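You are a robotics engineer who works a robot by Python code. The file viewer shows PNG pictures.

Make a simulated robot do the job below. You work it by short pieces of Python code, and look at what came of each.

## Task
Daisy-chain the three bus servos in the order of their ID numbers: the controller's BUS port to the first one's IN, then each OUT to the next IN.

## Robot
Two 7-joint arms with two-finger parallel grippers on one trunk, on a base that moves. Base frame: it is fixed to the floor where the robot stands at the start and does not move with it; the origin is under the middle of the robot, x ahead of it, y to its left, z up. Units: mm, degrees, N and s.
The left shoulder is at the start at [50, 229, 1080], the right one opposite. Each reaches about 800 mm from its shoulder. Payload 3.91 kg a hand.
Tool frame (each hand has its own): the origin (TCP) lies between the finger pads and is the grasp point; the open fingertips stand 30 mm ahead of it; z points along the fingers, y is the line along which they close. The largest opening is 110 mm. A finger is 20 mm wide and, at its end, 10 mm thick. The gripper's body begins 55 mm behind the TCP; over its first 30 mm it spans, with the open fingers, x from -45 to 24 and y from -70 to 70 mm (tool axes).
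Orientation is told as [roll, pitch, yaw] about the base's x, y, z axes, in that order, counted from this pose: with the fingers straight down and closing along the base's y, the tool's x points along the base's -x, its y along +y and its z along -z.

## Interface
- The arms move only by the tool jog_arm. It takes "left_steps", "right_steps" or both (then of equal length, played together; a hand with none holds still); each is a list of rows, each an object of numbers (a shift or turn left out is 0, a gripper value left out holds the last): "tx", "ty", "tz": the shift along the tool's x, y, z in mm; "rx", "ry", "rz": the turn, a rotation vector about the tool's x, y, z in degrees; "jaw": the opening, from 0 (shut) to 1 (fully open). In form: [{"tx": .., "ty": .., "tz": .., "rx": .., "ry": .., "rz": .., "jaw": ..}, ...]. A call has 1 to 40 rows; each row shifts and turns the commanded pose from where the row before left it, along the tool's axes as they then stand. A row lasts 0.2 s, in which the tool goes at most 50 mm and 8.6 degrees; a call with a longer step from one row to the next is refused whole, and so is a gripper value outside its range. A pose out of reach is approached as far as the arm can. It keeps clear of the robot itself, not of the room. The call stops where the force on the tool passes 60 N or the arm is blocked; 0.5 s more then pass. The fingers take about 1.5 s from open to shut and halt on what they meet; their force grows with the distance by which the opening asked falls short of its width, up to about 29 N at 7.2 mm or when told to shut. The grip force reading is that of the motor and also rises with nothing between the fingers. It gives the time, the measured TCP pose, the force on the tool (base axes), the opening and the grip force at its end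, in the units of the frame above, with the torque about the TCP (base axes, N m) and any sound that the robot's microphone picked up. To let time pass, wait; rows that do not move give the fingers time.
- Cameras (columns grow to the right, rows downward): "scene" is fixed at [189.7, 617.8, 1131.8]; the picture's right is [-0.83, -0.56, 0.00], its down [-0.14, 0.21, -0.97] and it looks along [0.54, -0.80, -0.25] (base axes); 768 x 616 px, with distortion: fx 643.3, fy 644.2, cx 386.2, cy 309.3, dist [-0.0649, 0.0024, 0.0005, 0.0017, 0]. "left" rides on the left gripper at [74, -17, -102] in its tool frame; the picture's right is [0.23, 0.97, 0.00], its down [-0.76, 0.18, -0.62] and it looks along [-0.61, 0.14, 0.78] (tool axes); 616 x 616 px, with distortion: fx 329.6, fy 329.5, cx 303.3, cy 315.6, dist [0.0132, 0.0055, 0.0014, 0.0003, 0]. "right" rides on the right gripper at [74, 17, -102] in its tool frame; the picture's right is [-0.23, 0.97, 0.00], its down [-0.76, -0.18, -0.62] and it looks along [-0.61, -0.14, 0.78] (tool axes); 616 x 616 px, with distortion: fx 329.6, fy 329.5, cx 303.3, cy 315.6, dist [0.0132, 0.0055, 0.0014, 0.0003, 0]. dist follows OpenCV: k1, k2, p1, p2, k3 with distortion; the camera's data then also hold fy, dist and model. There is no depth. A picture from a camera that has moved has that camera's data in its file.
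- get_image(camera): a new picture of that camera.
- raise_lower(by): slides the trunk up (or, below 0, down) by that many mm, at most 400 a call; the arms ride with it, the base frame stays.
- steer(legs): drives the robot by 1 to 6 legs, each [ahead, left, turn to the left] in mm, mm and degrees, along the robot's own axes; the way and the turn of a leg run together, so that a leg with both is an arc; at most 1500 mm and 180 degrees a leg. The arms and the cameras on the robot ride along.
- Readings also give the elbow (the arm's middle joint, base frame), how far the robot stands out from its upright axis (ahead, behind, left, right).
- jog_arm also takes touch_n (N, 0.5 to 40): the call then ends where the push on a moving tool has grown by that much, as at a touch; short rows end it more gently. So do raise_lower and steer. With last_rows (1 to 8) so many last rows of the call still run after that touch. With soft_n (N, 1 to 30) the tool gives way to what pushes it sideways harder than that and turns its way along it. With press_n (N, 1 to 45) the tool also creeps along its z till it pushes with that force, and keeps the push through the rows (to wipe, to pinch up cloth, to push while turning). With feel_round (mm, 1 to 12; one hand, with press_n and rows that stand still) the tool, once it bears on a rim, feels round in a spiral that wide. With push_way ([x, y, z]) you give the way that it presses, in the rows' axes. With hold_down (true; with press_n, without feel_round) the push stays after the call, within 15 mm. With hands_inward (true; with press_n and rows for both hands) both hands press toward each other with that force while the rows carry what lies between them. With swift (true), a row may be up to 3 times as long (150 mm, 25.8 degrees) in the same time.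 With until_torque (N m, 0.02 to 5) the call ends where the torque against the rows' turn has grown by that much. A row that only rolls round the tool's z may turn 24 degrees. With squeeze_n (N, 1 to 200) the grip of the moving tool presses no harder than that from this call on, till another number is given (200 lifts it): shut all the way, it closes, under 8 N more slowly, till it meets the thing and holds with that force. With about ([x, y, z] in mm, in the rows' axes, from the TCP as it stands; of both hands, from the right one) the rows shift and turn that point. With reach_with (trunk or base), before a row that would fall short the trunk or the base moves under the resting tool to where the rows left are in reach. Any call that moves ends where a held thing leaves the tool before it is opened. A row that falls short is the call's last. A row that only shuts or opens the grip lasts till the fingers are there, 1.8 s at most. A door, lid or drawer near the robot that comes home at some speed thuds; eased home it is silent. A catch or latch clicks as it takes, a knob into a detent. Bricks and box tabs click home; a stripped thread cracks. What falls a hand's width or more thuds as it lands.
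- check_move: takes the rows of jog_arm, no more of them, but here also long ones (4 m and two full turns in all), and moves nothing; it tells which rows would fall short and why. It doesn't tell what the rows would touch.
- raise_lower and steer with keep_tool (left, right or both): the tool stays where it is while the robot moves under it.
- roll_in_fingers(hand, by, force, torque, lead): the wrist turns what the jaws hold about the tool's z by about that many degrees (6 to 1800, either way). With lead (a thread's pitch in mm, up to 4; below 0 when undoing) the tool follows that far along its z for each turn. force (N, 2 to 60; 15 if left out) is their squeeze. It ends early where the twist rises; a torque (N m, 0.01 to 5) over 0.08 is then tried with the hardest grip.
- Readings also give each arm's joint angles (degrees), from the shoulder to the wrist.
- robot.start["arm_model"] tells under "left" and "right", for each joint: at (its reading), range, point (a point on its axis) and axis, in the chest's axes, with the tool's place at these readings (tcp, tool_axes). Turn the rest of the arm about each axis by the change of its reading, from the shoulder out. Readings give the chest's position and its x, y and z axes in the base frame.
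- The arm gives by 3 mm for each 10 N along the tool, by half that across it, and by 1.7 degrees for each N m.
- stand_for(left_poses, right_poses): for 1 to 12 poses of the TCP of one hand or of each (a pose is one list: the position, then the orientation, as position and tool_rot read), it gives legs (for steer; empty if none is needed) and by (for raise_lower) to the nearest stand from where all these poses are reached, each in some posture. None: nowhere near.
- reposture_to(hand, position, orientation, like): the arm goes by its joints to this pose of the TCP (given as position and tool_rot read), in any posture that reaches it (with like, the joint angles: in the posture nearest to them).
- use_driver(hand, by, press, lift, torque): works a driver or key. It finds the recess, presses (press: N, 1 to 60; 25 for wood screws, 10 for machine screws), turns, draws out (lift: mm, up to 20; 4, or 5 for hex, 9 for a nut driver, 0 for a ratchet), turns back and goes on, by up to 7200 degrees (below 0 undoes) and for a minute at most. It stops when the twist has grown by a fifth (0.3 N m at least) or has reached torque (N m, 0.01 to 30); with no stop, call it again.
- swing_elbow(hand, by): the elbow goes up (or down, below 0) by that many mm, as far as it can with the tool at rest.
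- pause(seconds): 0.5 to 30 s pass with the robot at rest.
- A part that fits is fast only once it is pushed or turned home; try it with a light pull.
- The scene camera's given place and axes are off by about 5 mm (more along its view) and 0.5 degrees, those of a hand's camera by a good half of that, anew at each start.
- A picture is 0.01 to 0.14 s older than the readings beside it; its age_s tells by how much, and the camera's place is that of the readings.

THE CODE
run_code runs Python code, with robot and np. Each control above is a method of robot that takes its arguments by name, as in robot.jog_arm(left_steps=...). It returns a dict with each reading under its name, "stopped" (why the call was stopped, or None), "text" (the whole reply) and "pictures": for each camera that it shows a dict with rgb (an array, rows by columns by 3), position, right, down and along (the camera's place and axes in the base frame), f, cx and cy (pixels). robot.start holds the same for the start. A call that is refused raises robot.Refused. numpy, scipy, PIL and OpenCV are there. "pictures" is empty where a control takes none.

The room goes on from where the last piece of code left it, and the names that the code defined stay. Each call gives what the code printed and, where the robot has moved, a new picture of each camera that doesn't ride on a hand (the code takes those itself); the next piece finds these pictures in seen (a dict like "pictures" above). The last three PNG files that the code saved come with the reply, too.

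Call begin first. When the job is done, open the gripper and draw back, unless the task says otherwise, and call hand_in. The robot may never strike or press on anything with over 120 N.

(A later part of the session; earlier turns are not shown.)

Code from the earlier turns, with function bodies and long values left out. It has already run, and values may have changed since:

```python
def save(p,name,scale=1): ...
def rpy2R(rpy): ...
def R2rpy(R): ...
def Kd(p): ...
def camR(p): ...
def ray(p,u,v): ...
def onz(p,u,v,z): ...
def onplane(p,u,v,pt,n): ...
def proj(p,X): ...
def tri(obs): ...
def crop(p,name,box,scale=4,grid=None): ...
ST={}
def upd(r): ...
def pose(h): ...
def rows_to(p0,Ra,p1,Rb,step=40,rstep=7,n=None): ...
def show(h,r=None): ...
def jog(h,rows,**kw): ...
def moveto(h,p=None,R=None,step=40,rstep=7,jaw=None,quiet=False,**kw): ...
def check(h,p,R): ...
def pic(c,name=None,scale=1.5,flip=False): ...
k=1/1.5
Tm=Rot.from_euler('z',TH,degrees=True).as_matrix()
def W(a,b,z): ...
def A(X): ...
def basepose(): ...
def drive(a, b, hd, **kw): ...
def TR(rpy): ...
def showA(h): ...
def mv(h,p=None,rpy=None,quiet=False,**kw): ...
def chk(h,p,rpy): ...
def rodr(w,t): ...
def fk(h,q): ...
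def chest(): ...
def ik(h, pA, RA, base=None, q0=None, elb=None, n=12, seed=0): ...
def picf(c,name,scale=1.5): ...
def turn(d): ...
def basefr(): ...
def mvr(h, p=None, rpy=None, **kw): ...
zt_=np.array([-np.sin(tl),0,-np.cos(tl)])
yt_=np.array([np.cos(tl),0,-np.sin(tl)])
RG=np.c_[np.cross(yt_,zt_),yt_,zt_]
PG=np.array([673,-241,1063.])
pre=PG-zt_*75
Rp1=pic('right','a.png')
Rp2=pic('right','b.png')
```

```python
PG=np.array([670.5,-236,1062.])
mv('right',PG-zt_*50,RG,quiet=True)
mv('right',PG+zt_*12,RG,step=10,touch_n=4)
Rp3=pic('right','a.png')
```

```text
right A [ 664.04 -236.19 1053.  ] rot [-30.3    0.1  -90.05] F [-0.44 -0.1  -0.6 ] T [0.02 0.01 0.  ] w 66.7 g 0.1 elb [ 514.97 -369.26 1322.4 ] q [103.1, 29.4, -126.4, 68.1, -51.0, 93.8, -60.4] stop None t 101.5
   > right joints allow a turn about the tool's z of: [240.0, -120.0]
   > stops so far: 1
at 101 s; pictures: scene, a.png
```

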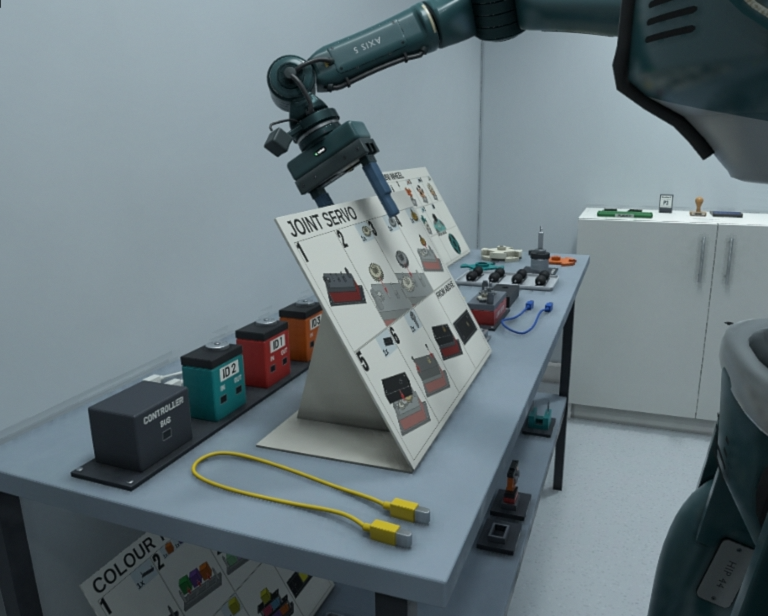

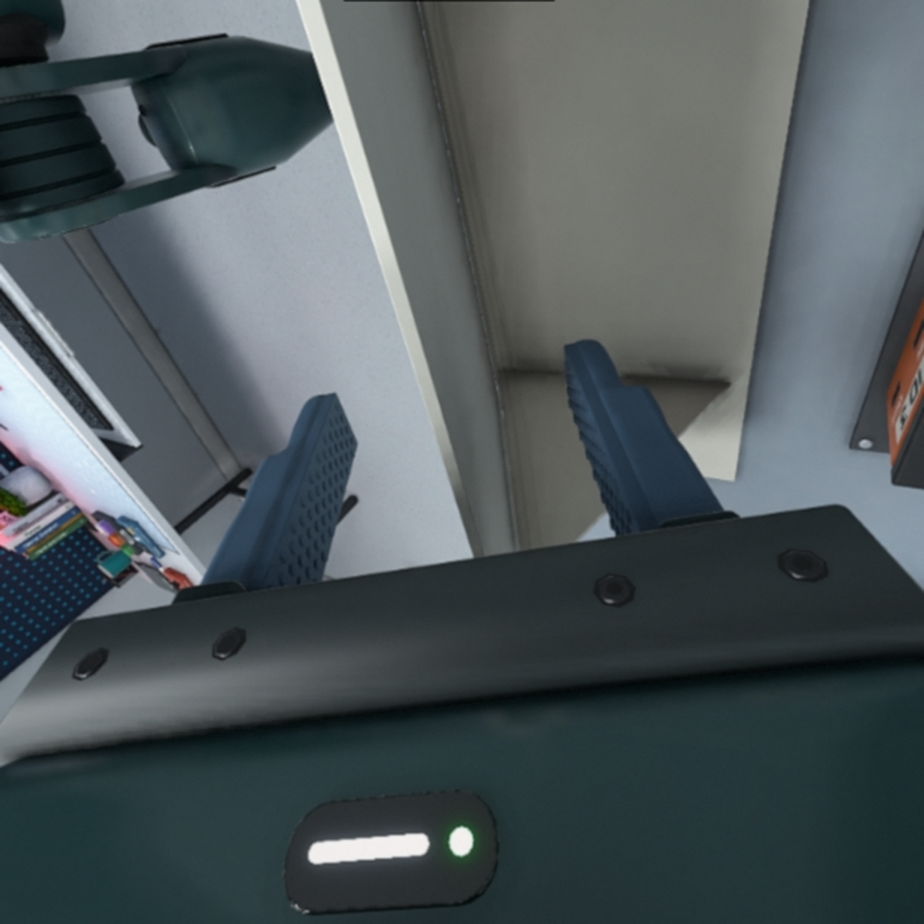

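```python
p,R=pose('right')
offs=[]
for u,v in [(310,5),(389,260),(452,475)]:
    X=onz(Rp3,u*k,v*k,1062); offs.append((X-p)@R[:,1]); print(A(X),R.T@(X-p))
def grip(h,jaw,n=2,**kw):
    r=jog(h,[dict(jaw=jaw)]+[dict()]*n,**kw); showA(h); return r
jog('right',[dict(ty=float(np.mean(offs)))])
grip('right',0.12)
grip('right',0.0,n=3)
P_grasp0=pose('right')
```

```text
[ 669.56 -151.2  1062.  ] [ 85.01   0.24 -10.39]
[ 669.92 -184.32 1062.  ] [ 51.89   0.54 -10.63]
[ 669.37 -234.17 1062.  ] [  2.03   0.06 -10.46]
right A [ 664.28 -236.04 1053.4 ] rot [-30.3    0.1  -90.05] F [ 0.02  0.51 -0.5 ] T [-0.    0.04 -0.02] w 13.2 g 0.1 elb [ 511.41 -369.55 1325.3 ] q [103.2, 29.3, -126.5, 68.1, -51.0, 93.9, -60.4] stop None t 103.3
   > right joints allow a turn about the tool's z of: [240.0, -120.0]
   > stops so far: 1
right A [ 664.58 -236.11 1052.7 ] rot [-30.2    0.2  -90.15] F [-0.46 -0.2  -0.1 ] T [ 0.05 -0.24 -0.01] w 2.7 g 29.5 elb [ 513.34 -371.86 1323.4 ] q [103.1, 29.4, -126.4, 68.1, -51.0, 93.7, -60.5] stop None t 104.5
   > right joints allow a turn about the tool's z of: [240.0, -120.0]
   > stops so far: 1
at 105 s; pictures: scene
```

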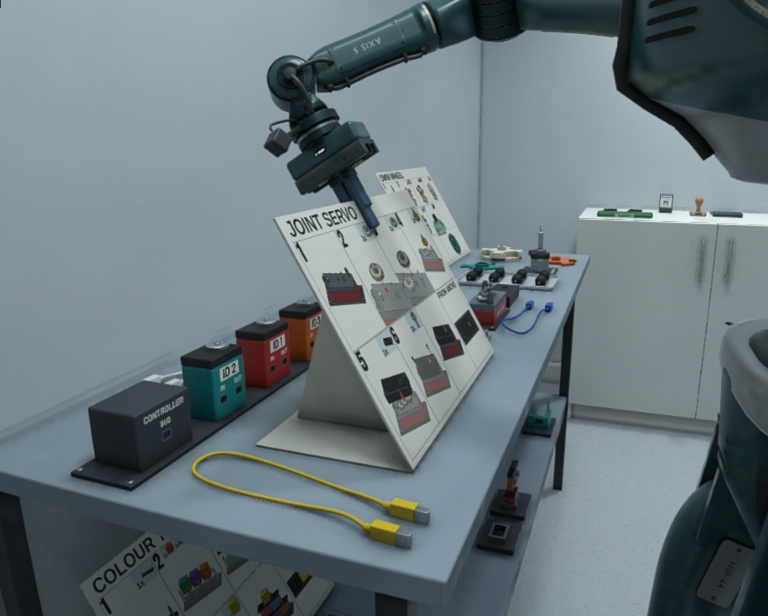

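```python
mv('right',[660,-236,1085],None,step=5)
r=upd(robot.pause(seconds=1)); showA('right')
Rp4=pic('right','a.png')
```

```text
right A [ 660.86 -235.75 1083.7 ] rot [-30.2   -0.1  -90.05] F [ 0.09 -0.94 -2.6 ] T [ 0.01 -0.17  0.  ] w 2.7 g 29.2 elb [ 506.84 -375.46 1338.6 ] q [106.7, 30.7, -125.4, 70.4, -50.4, 96.8, -58.8] stop None t 106.4
   > right joints allow a turn about the tool's z of: [240.0, -120.0]
   > stops so far: 1
right A [ 661.15 -235.81 1083.8 ] rot [-30.2   -0.1  -90.05] F [-0.25 -1.07 -3.  ] T [ 0.06 -0.17 -0.03] w 2.7 g 29.1 elb [ 507.39 -375.28 1338.2 ] q [106.7, 30.7, -125.3, 70.2, -50.4, 96.9, -58.9] stop None t 107.4
   > stops so far: 1
at 107 s; pictures: scene, a.png
```

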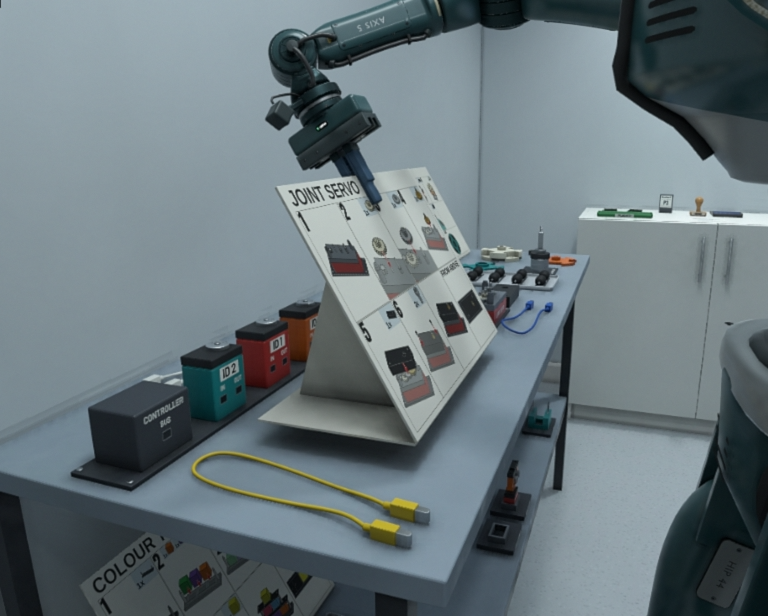

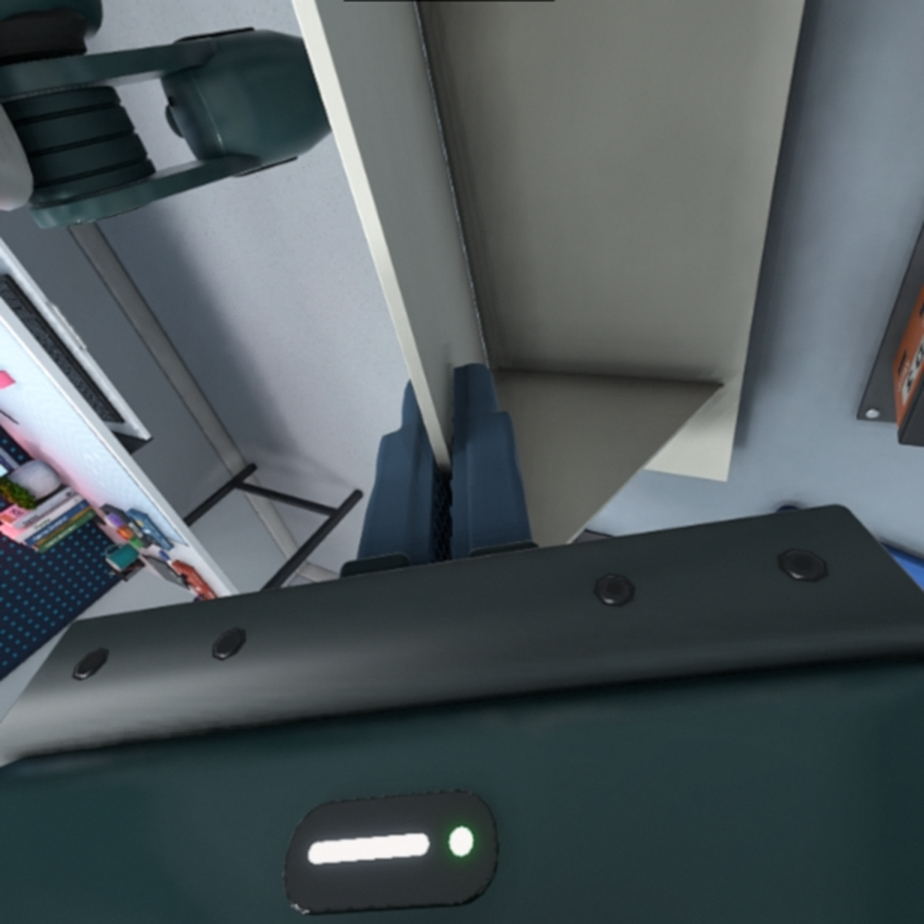

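```python
mv('right',[660,-236,1190],None,step=15)
drive(-150,-300,0)
turn(-90); showA('right')
drive(-200,-900,-90)
turn(-90); showA('right')
Lq=pic('left','a.png');Rq=pic('right','b.png')
```

```text
right A [ 658.86 -235.07 1191.9 ] rot [-30.2   -0.1  -90.05] F [ 0.88 -0.21 -3.3 ] T [ 0.01 -0.17  0.02] w 2.7 g 28.2 elb [ 491.71 -376.42 1383.9 ] q [116.7, 30.4, -122.7, 68.1, -45.9, 108.7, -57.3] stop None t 109.3
   > right joints allow a turn about the tool's z of: [240.0, -120.0]
   > stops so far: 1
base [-147.74 -291.91    0.  ] -0.25 None [628.0, 295.0, 591.0, 445.0] chest [-149.37 -297.07 1269.8 ]
[-78.5, -324.3, -77.7] None [628.0, 295.0, 591.0, 445.0]
right A [-396.95 -766.94 1190.7 ] rot [-30.4    0.   177.25] F [-0.26 -0.66 -3.2 ] T [-0.16 -0.03 -0.03] w 2.7 g 29.2 elb [-527.67 -593.04 1381.7 ] q [116.7, 30.4, -122.7, 68.1, -45.9, 108.7, -57.3] stop None t 117.2
   > stops so far: 1
base [-194.43 -901.64    0.  ] -89.85 None [628.0, 295.0, 591.0, 445.0] chest [-199.11 -900.13 1270.1 ]
[13.5, -918.6, -167.5] None [628.0, 295.0, 591.0, 445.0]
right A [-671.92 -657.19 1190.9 ] rot [-30.3    0.    87.55] F [ 0.01 -0.82 -2.2 ] T [ 0.01  0.18 -0.02] w 2.7 g 28.8 elb [-496.83 -527.06 1381.9 ] q [116.7, 30.4, -122.7, 68.1, -45.9, 108.7, -57.3] stop None t 125.4
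   > stops so far: 1
at 125 s; pictures: scene, a.png, b.png
```

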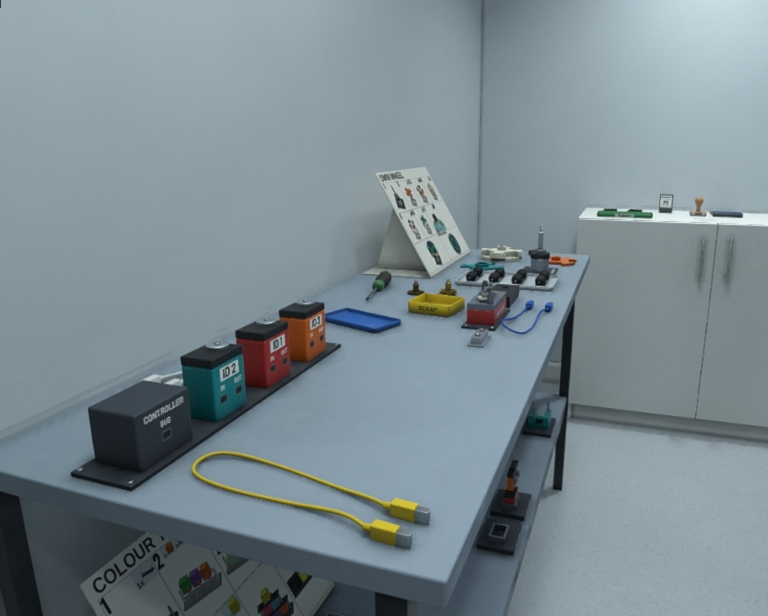

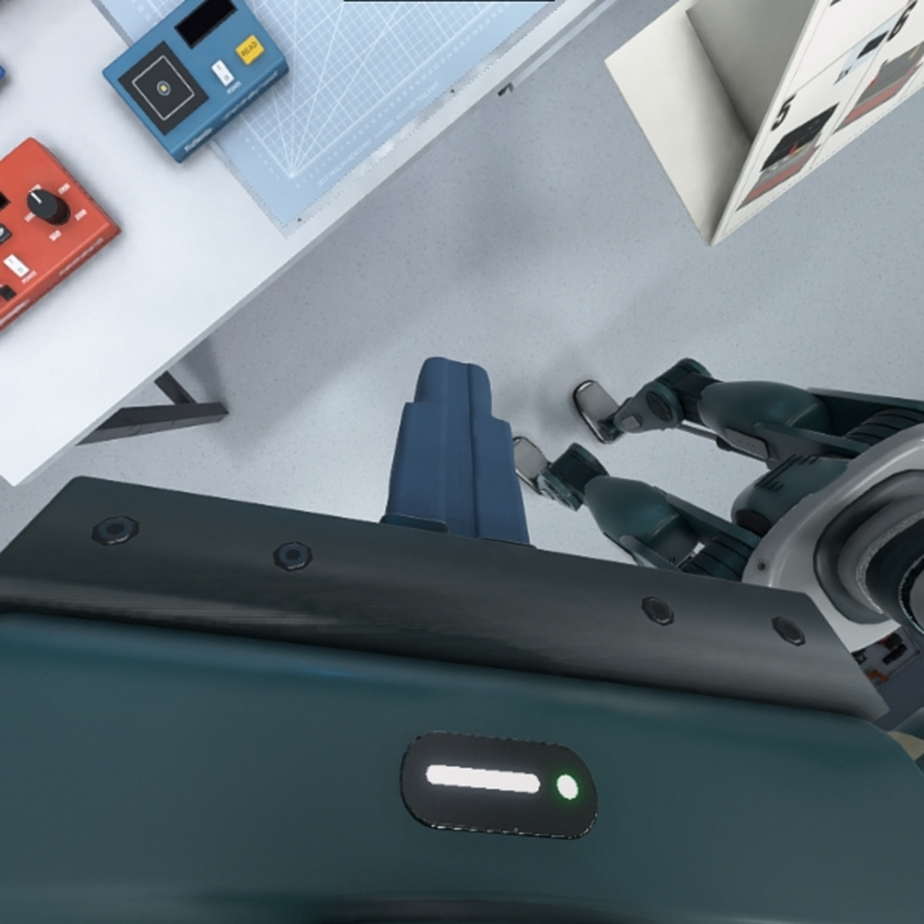

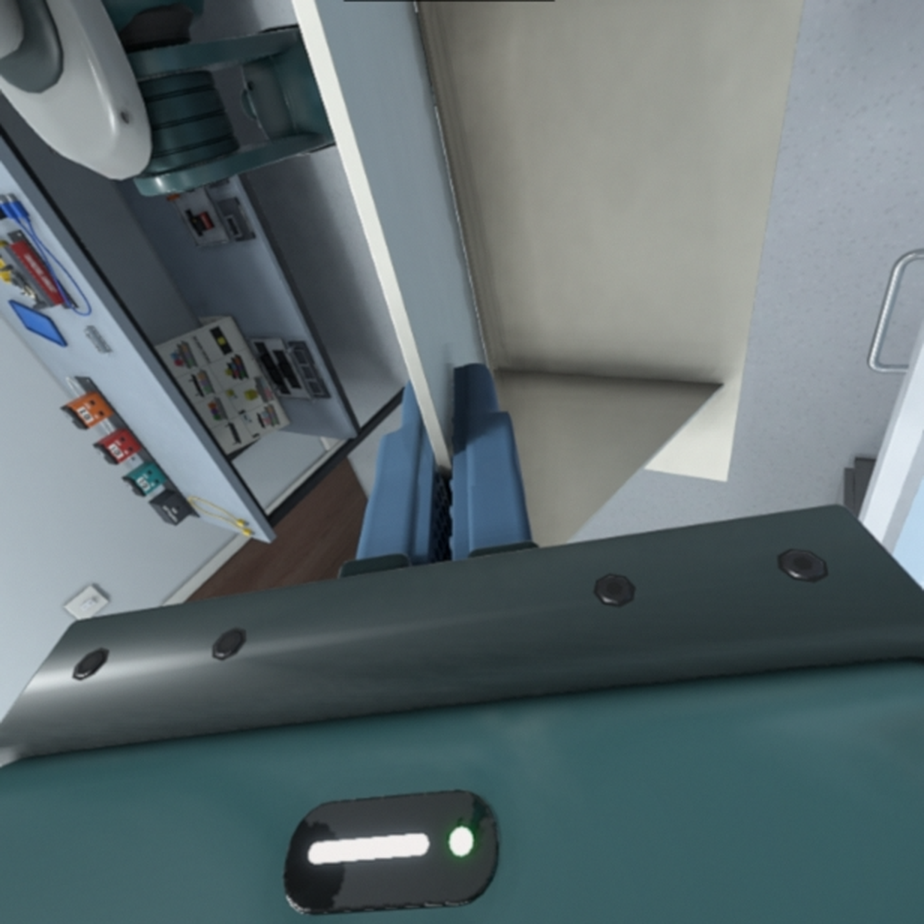

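```python
drive(-490,-935,180)
showA('right')
r=upd(robot.raise_lower(by=-100))
showA('right');showA('left')
Lq=pic('left','a.png');Rq=pic('right','b.png')
```

```text
base [-489.28 -940.9     0.  ] -179.55 None [628.0, 295.0, 591.0, 445.0] chest [-491.79 -938.46 1269.4 ]
right A [-967.06 -702.96 1190.4 ] rot [-30.4    0.    88.45] F [ 0.52 -0.43 -2.6 ] T [0.01 0.17 0.  ] w 2.7 g 29.0 elb [-796.19 -569.78 1384.9 ] q [116.7, 30.4, -122.7, 68.1, -45.9, 108.7, -57.3] stop None t 128.2
   > stops so far: 1
right A [-967.64 -703.24 1092.6 ] rot [-30.4    0.    88.45] F [-0.03  0.31 -1.9 ] T [0.01 0.16 0.01] w 2.7 g 29.4 elb [-795.32 -570.91 1281.7 ] q [116.4, 30.4, -122.4, 68.0, -46.2, 108.7, -57.3] stop None t 130.1
   > stops so far: 1
left A [ -891.98 -1239.66  1192.2 ] rot [  0.1   30.   -49.65] F [-0.42 -1.34 -0.3 ] T [ 0.04  0.01 -0.01] w 0.4 g 21.6 elb [ -625.84 -1465.88  1197.5 ] q [102.2, 76.8, -66.8, 112.5, -67.7, 91.0, -7.4] stop None t 130.1
   > stops so far: 1
at 130 s; pictures: scene, a.png, b.png
```

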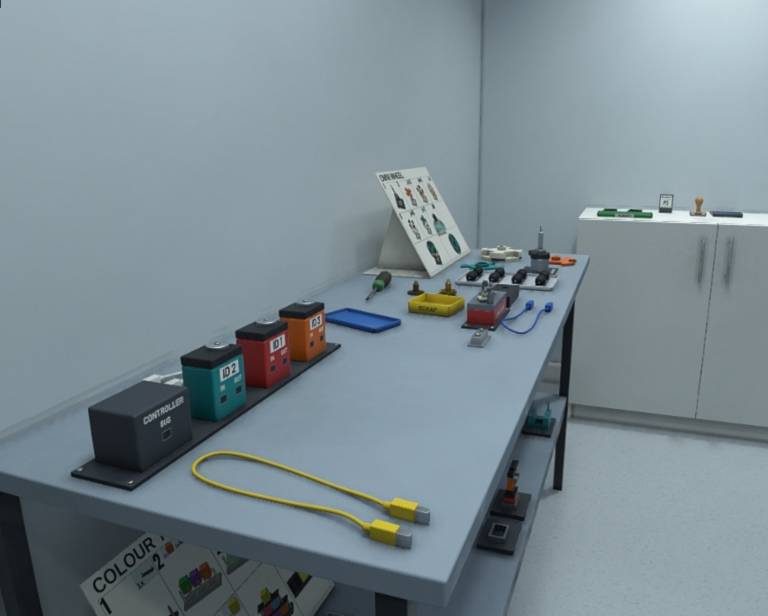

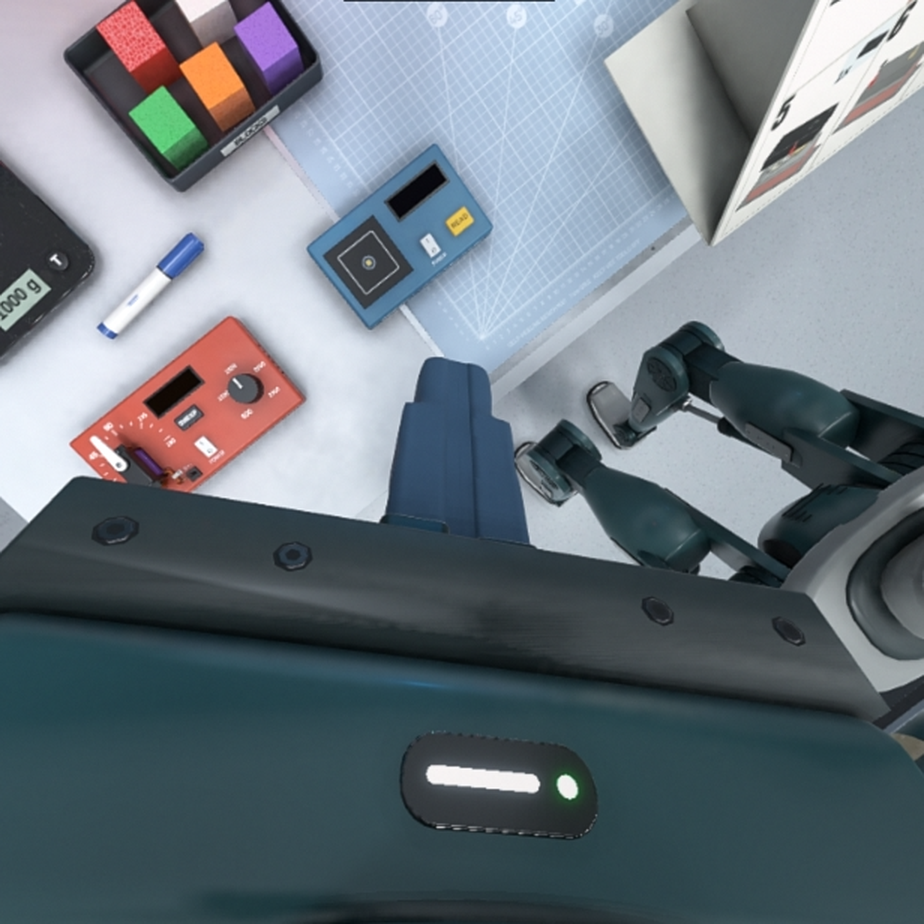

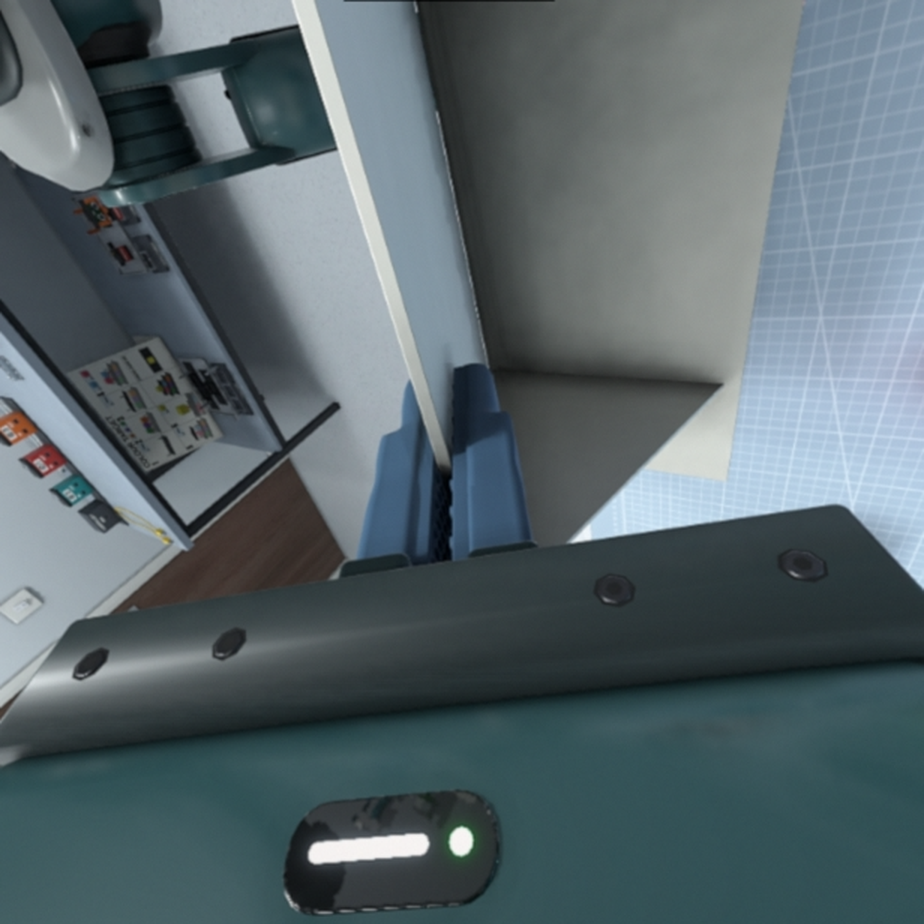

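```python
print(A(onz(Lq,500*k,385*k,740)),A(onz(Lq,690*k,225*k,740)),A(onz(Lq,492*k,230*k,750)),A(onz(Lq,436*k,145*k,760)))
mv('right',[-1012,-700,1030],None,step=15)
Lq=pic('left','a.png')
mv('right',[-1012,-700,975],None,step=3,touch_n=3.5)
r=upd(robot.pause(seconds=0.6)); showA('right')
Lq=pic('left','a.png');Rq=pic('right','b.png')
```

```text
[ -845.69 -1143.18   740.  ] [-851.72 -858.5   740.  ] [ -984.08 -1050.79   750.  ] [-1081.93 -1051.53   760.  ]
right A [-1012.05  -700.28  1028.7 ] rot [-30.5    0.    88.45] F [ 0.56  0.18 -2.2 ] T [-0.01  0.18 -0.04] w 2.7 g 29.3 elb [-823.35 -602.22 1239.3 ] q [105.6, 23.5, -122.5, 52.1, -50.1, 107.1, -65.7] stop None t 131.7
   > right joints allow a turn about the tool's z of: [240.0, -110.0]
   > stops so far: 1
right A [-1012.49  -699.97  1002.8 ] rot [-30.4    0.1   88.45] F [ 0.93  0.91 -2.7 ] T [-0.1   0.17 -0.02] w 2.7 g 28.9 elb [-827.31 -603.34 1224.9 ] q [102.9, 23.6, -122.4, 51.9, -51.2, 104.7, -66.2] stop stopped in row 11 (right hand): the force on the tool changed by as much as was asked; the commanded pose now lies on the row's line, as far along as the tool got t 134.4
   > right joints allow a turn about the tool's z of: [240.0, -110.0]
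   > stops so far: 1
   > stopped in row 11 (right hand): the force on the tool changed by as much as was asked; the commanded pose now lies on the row's line, as far along as the tool got
right A [-1012.61  -700.05  1002.7 ] rot [-30.4    0.1   88.45] F [-0.2   0.46 -3.  ] T [-0.1   0.19  0.02] w 2.7 g 29.2 elb [-827.31 -603.34 1224.9 ] q [102.9, 23.6, -122.4, 51.9, -51.2, 104.7, -66.2] stop None t 135.0
   > stops so far: 1
at 135 s; pictures: scene, a.png, b.png
```

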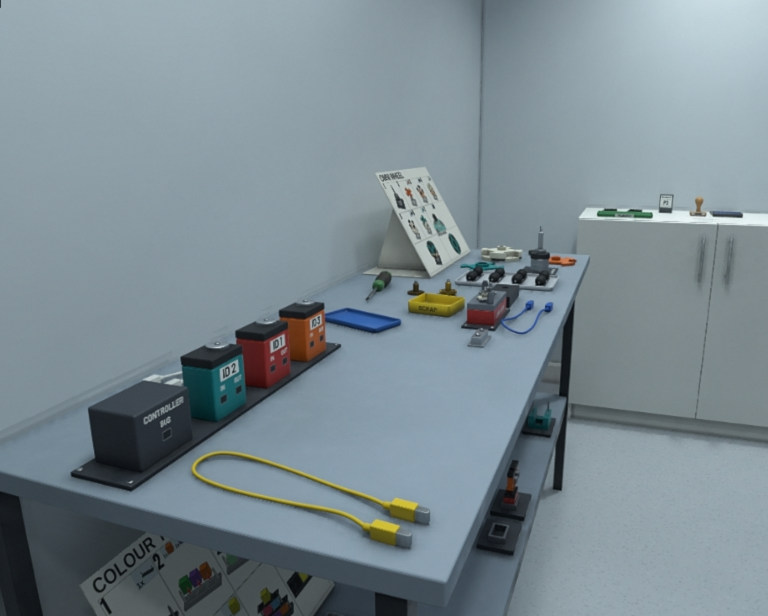

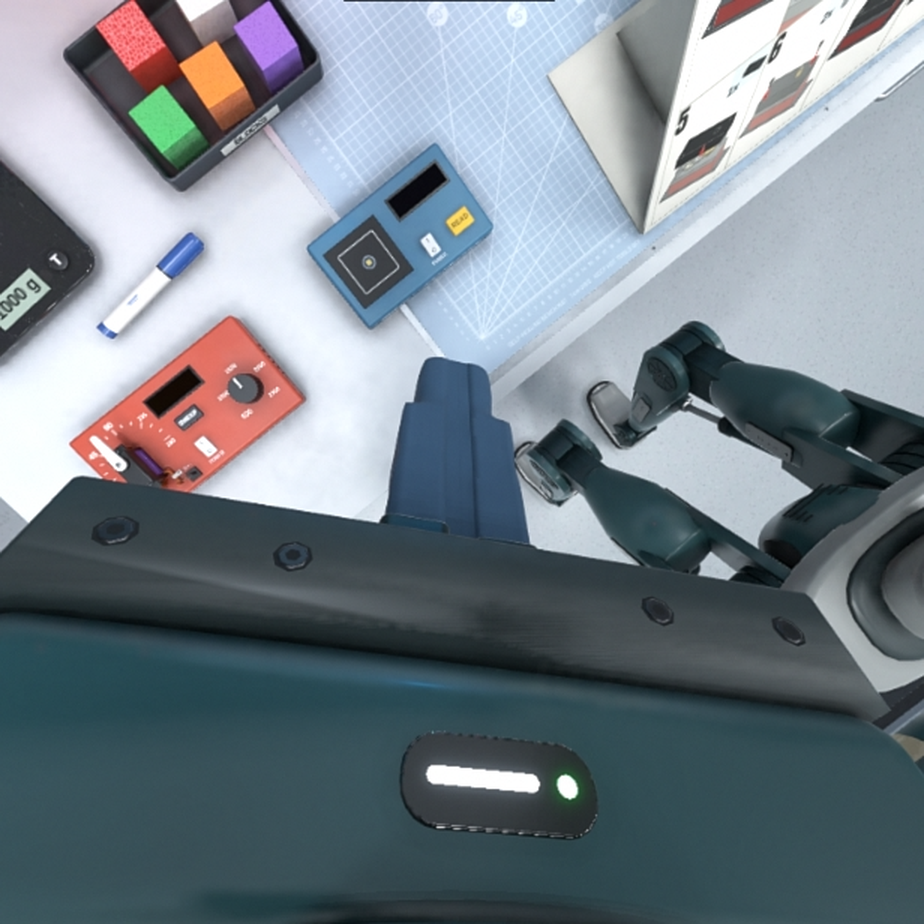

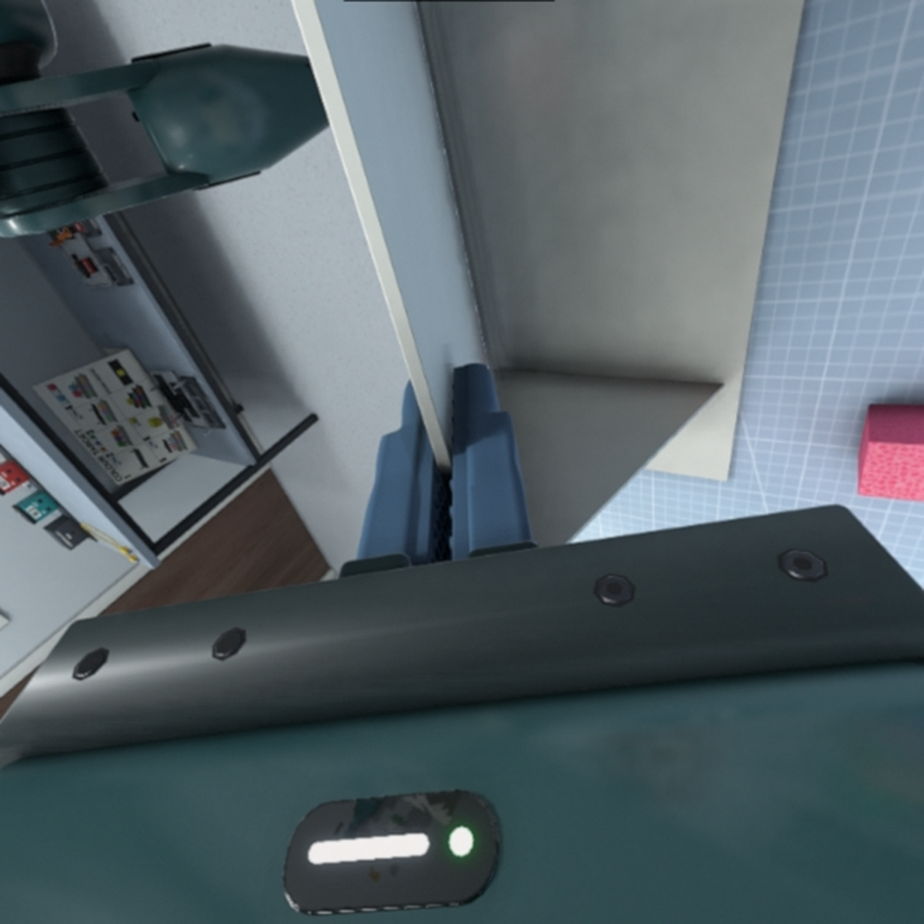

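```python
def jogA(h,d,n=1,**kw):
    p,R=pose(h); t=R.T@(Tm@np.array(d,float))/n
    return jog(h,[dict(tx=float(t[0]),ty=float(t[1]),tz=float(t[2]))]*n,**kw)
for i in range(3):
    jogA('right',[0,0,-1.0]); r=upd(robot.pause(seconds=0.6)); showA('right')
    if ST['right_wrist_force'][2]>-1: break
```

```text
right A [-1012.07  -699.97  1002.6 ] rot [-30.2    0.2   88.45] F [ 0.21 -0.87 -0.9 ] T [-0.05  0.22 -0.02] w 2.7 g 29.2 elb [-829.58 -599.01 1229.4 ] q [103.0, 23.7, -122.4, 52.3, -51.2, 104.5, -66.1] stop None t 135.9
   > stops so far: 1
at 136 s; pictures: scene
```

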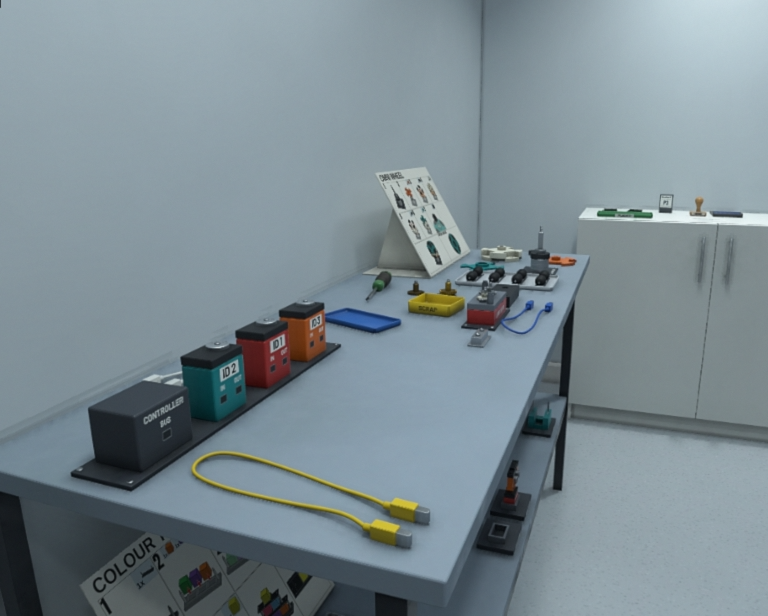

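```python
P_park=pose('right'); Base_park=basepose(); Q_park=list(ST['right_joint angles'])
grip('right',0.1); grip('right',0.5)
jog('right',[dict(tz=-15)]*5); showA('right')
Rpark=pic('right','b.png'); Lq=pic('left','a.png')
r=upd(robot.raise_lower(by=90)); showA('right')
```

```text
right A [-1011.38  -699.2   1001.2 ] rot [-30.2    0.2   88.45] F [ 0.7  -0.06 -0.3 ] T [-0.02 -0.01  0.01] w 10.9 g 0.1 elb [-829.98 -599.84 1223.7 ] q [103.0, 24.0, -122.4, 52.7, -51.2, 104.3, -65.9] stop None t 137.1
   > right joints allow a turn about the tool's z of: [240.0, -110.0]
   > stops so far: 1
right A [-1011.31  -699.32  1001.1 ] rot [-30.2    0.2   88.45] F [-0.56  0.23  0.  ] T [-0.   -0.01  0.  ] w 54.9 g 0.1 elb [-829.98 -599.84 1223.7 ] q [103.0, 24.0, -122.4, 52.7, -51.2, 104.3, -65.9] stop None t 138.5
   > right joints allow a turn about the tool's z of: [240.0, -110.0]
   > stops so far: 1
right A [-1047.91  -699.03  1065.6 ] rot [-30.    -0.1   88.35] F [-0.05 -0.19 -0.4 ] T [ 0.01 -0.04  0.03] w 54.9 g 0.1 elb [-843.93 -671.75 1238.2 ] q [105.5, 8.9, -143.9, 25.0, -32.7, 115.3, -81.2] stop None t 140.0
   > right joints allow a turn about the tool's z of: [250.0, -90.0]
   > stops so far: 1
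right A [-1048.17  -698.35  1155.3 ] rot [-30.2    0.    88.45] F [-0.52  0.84  0.1 ] T [-0.05 -0.02  0.04] w 54.9 g 0.1 elb [-843.66 -677.16 1326.6 ] q [105.9, 8.2, -147.1, 24.7, -29.9, 115.2, -82.0] stop None t 141.8
   > stops so far: 1
at 142 s; pictures: scene, b.png, a.png
```

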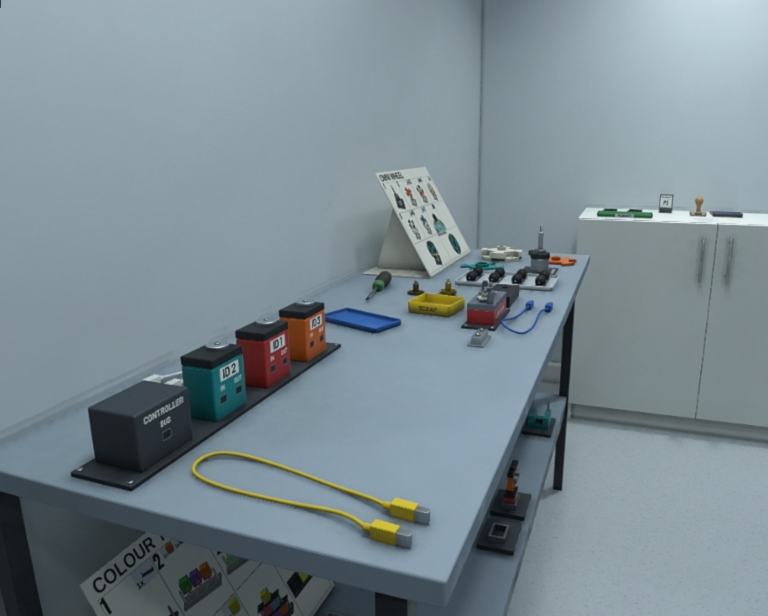

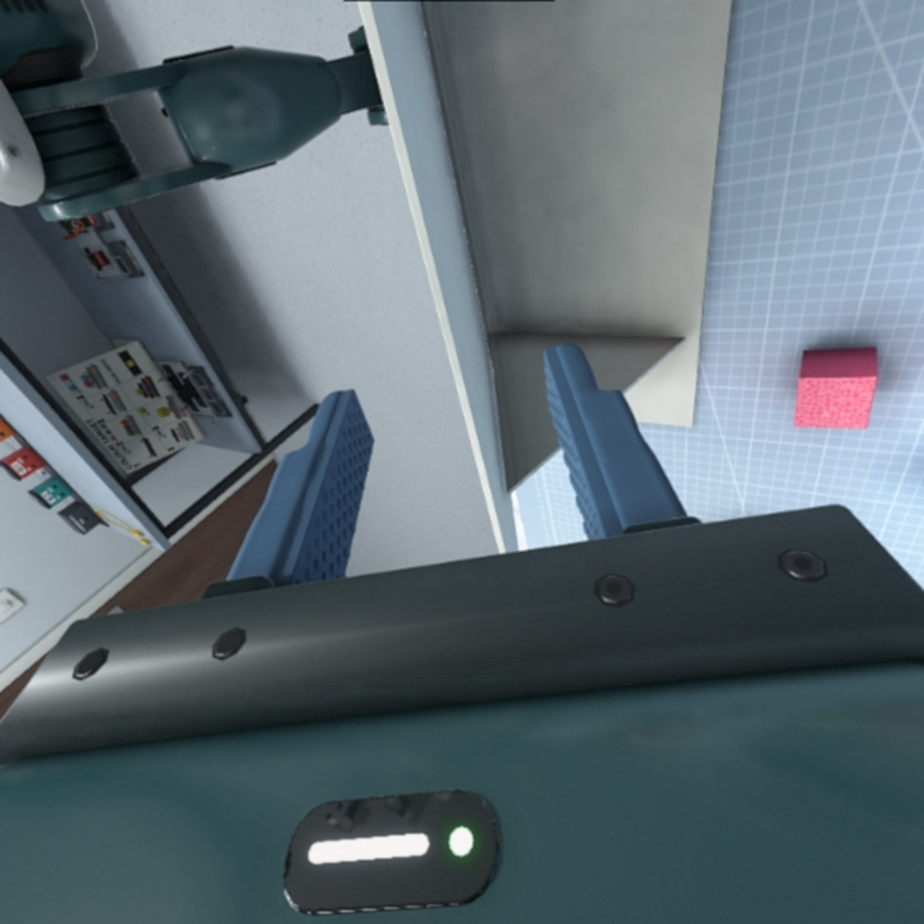

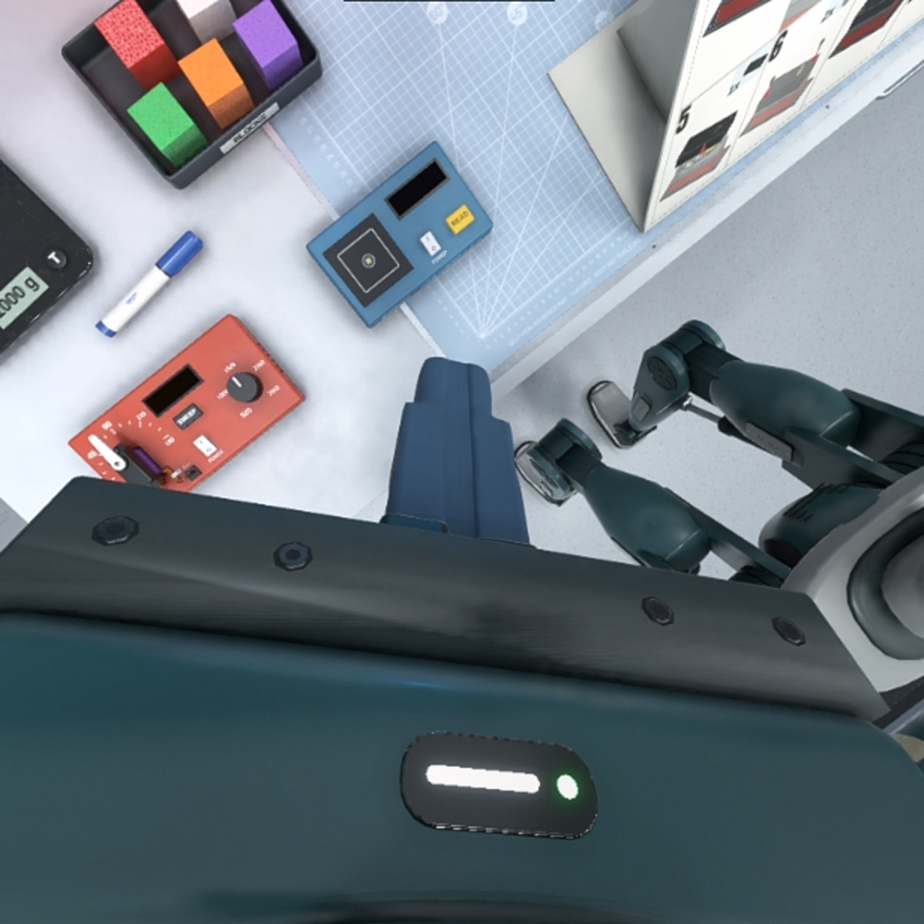

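```python
mvr('right',[430,-240,1230],None)
drive(-150,-900,180)
turn(90)
drive(-150,50,-90)
turn(90)
drive(160,100,0)
showA('left');showA('right')
```

```text
right rel [ 429.71 -240.31 1230.9 ] [-30.  -0. -92.] [131.7, 32.3, -133.3, 80.4, -36.2, 106.1, -55.5] None []
base [-150.11 -897.08    0.  ] -179.75 None [581.0, 295.0, 591.0, 456.0] chest [-149.13 -899.46 1261.  ]
[60.8, -911.2, -77.3] None [581.0, 295.0, 592.0, 456.0]
base [-149.55   45.08    0.  ] -89.85 None [582.0, 295.0, 591.0, 457.0] chest [-150.88   46.42 1259.9 ]
[-156.6, 12.1, 13.7] None [581.0, 295.0, 591.0, 457.0]
base [161.12  96.54   0.  ] 0.25 None [582.0, 295.0, 591.0, 456.0] chest [ 161.11   97.37 1260.2 ]
left A [ 560.74  397.97 1281.5 ] rot [  0.1   30.   130.45] F [ 0.06 -0.63  0.2 ] T [-0.   -0.01  0.01] w 0.4 g 21.7 elb [ 292.79  626.06 1287.4 ] q [102.8, 76.8, -67.5, 112.4, -67.6, 90.9, -7.4] stop None t 162.0
   > stops so far: 1
right A [ 590.39 -136.66 1229.6 ] rot [-30.1    0.   -91.65] F [ 0.05 -0.22  0.3 ] T [0.01 0.02 0.02] w 54.9 g 0.1 elb [ 423.36 -282.76 1431.  ] q [131.6, 32.2, -133.4, 80.3, -36.1, 106.2, -55.6] stop None t 162.0
   > stops so far: 1
at 162 s; pictures: scene
```

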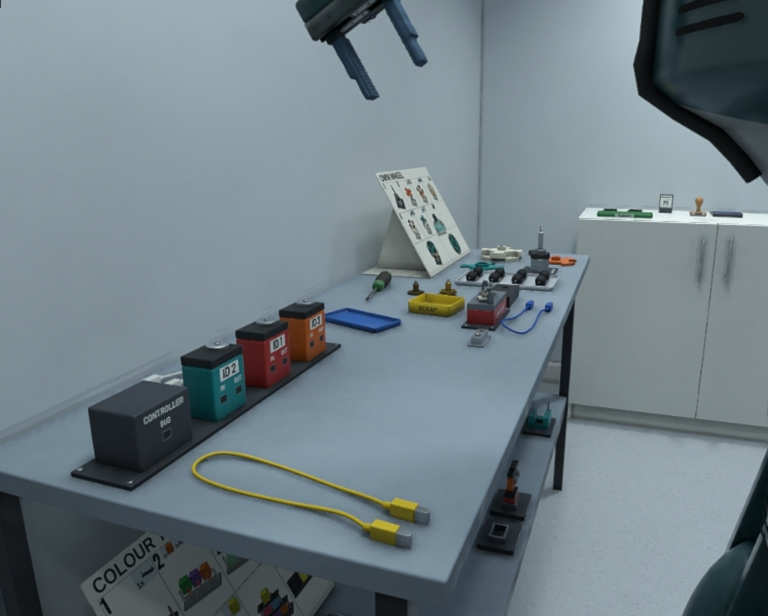

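```python
mv('right',[590,-130,1100],[0,20,-130],quiet=True)
mv('right',[640,-60,950],[0,60,180],jaw=1.0)
def shot(c,name=None,scale=1.5):
    r=upd(robot.pause(seconds=0.5)); p=pic(c,name,scale); p['tcp'],p['R']=pose(c) if c!='scene' else (None,None); return p
V1=shot('right','a.png')
mv('right',[660,-250,900],[0,70,180])
V2=shot('right','b.png')
```

```text
right A [624.62 -80.3  994.4 ] rot [   5.9    48.1  -160.95] F [-0.15  0.24  0.3 ] T [-0.01  0.02  0.02] w 109.9 g 0.0 elb [ 399.18 -376.72 1224.8 ] q [80.4, 55.8, -110.4, 127.0, -164.4, 59.3, 83.1] stop None t 166.2
   > right hand out of reach, approached as far as the arm can: row 8 (row 8: joint 5 at its end (1 is at the shoulder); short by 17.0 mm and 6.0 degrees)
   > right joints allow a turn about the tool's z of: [130.0, -250.0]
   > stops so far: 1
right A [624.99 -82.65 994.2 ] rot [   6.2    48.4  -161.35] F [0.58 0.27 0.6 ] T [ 0.01 -0.01 -0.01] w 109.9 g 0.1 elb [ 382.24 -381.05 1190.5 ] q [67.6, 57.9, -95.7, 127.1, -163.9, 61.3, 74.9] stop None t 167.3
   > right hand out of reach, approached as far as the arm can: row 1 (row 1: joint 5 at its end (1 is at the shoulder); short by 37.0 mm and 5.0 degrees)
   > right joints allow a turn about the tool's z of: [130.0, -250.0]
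   > stops so far: 1
at 168 s; pictures: scene, a.png, b.png
```

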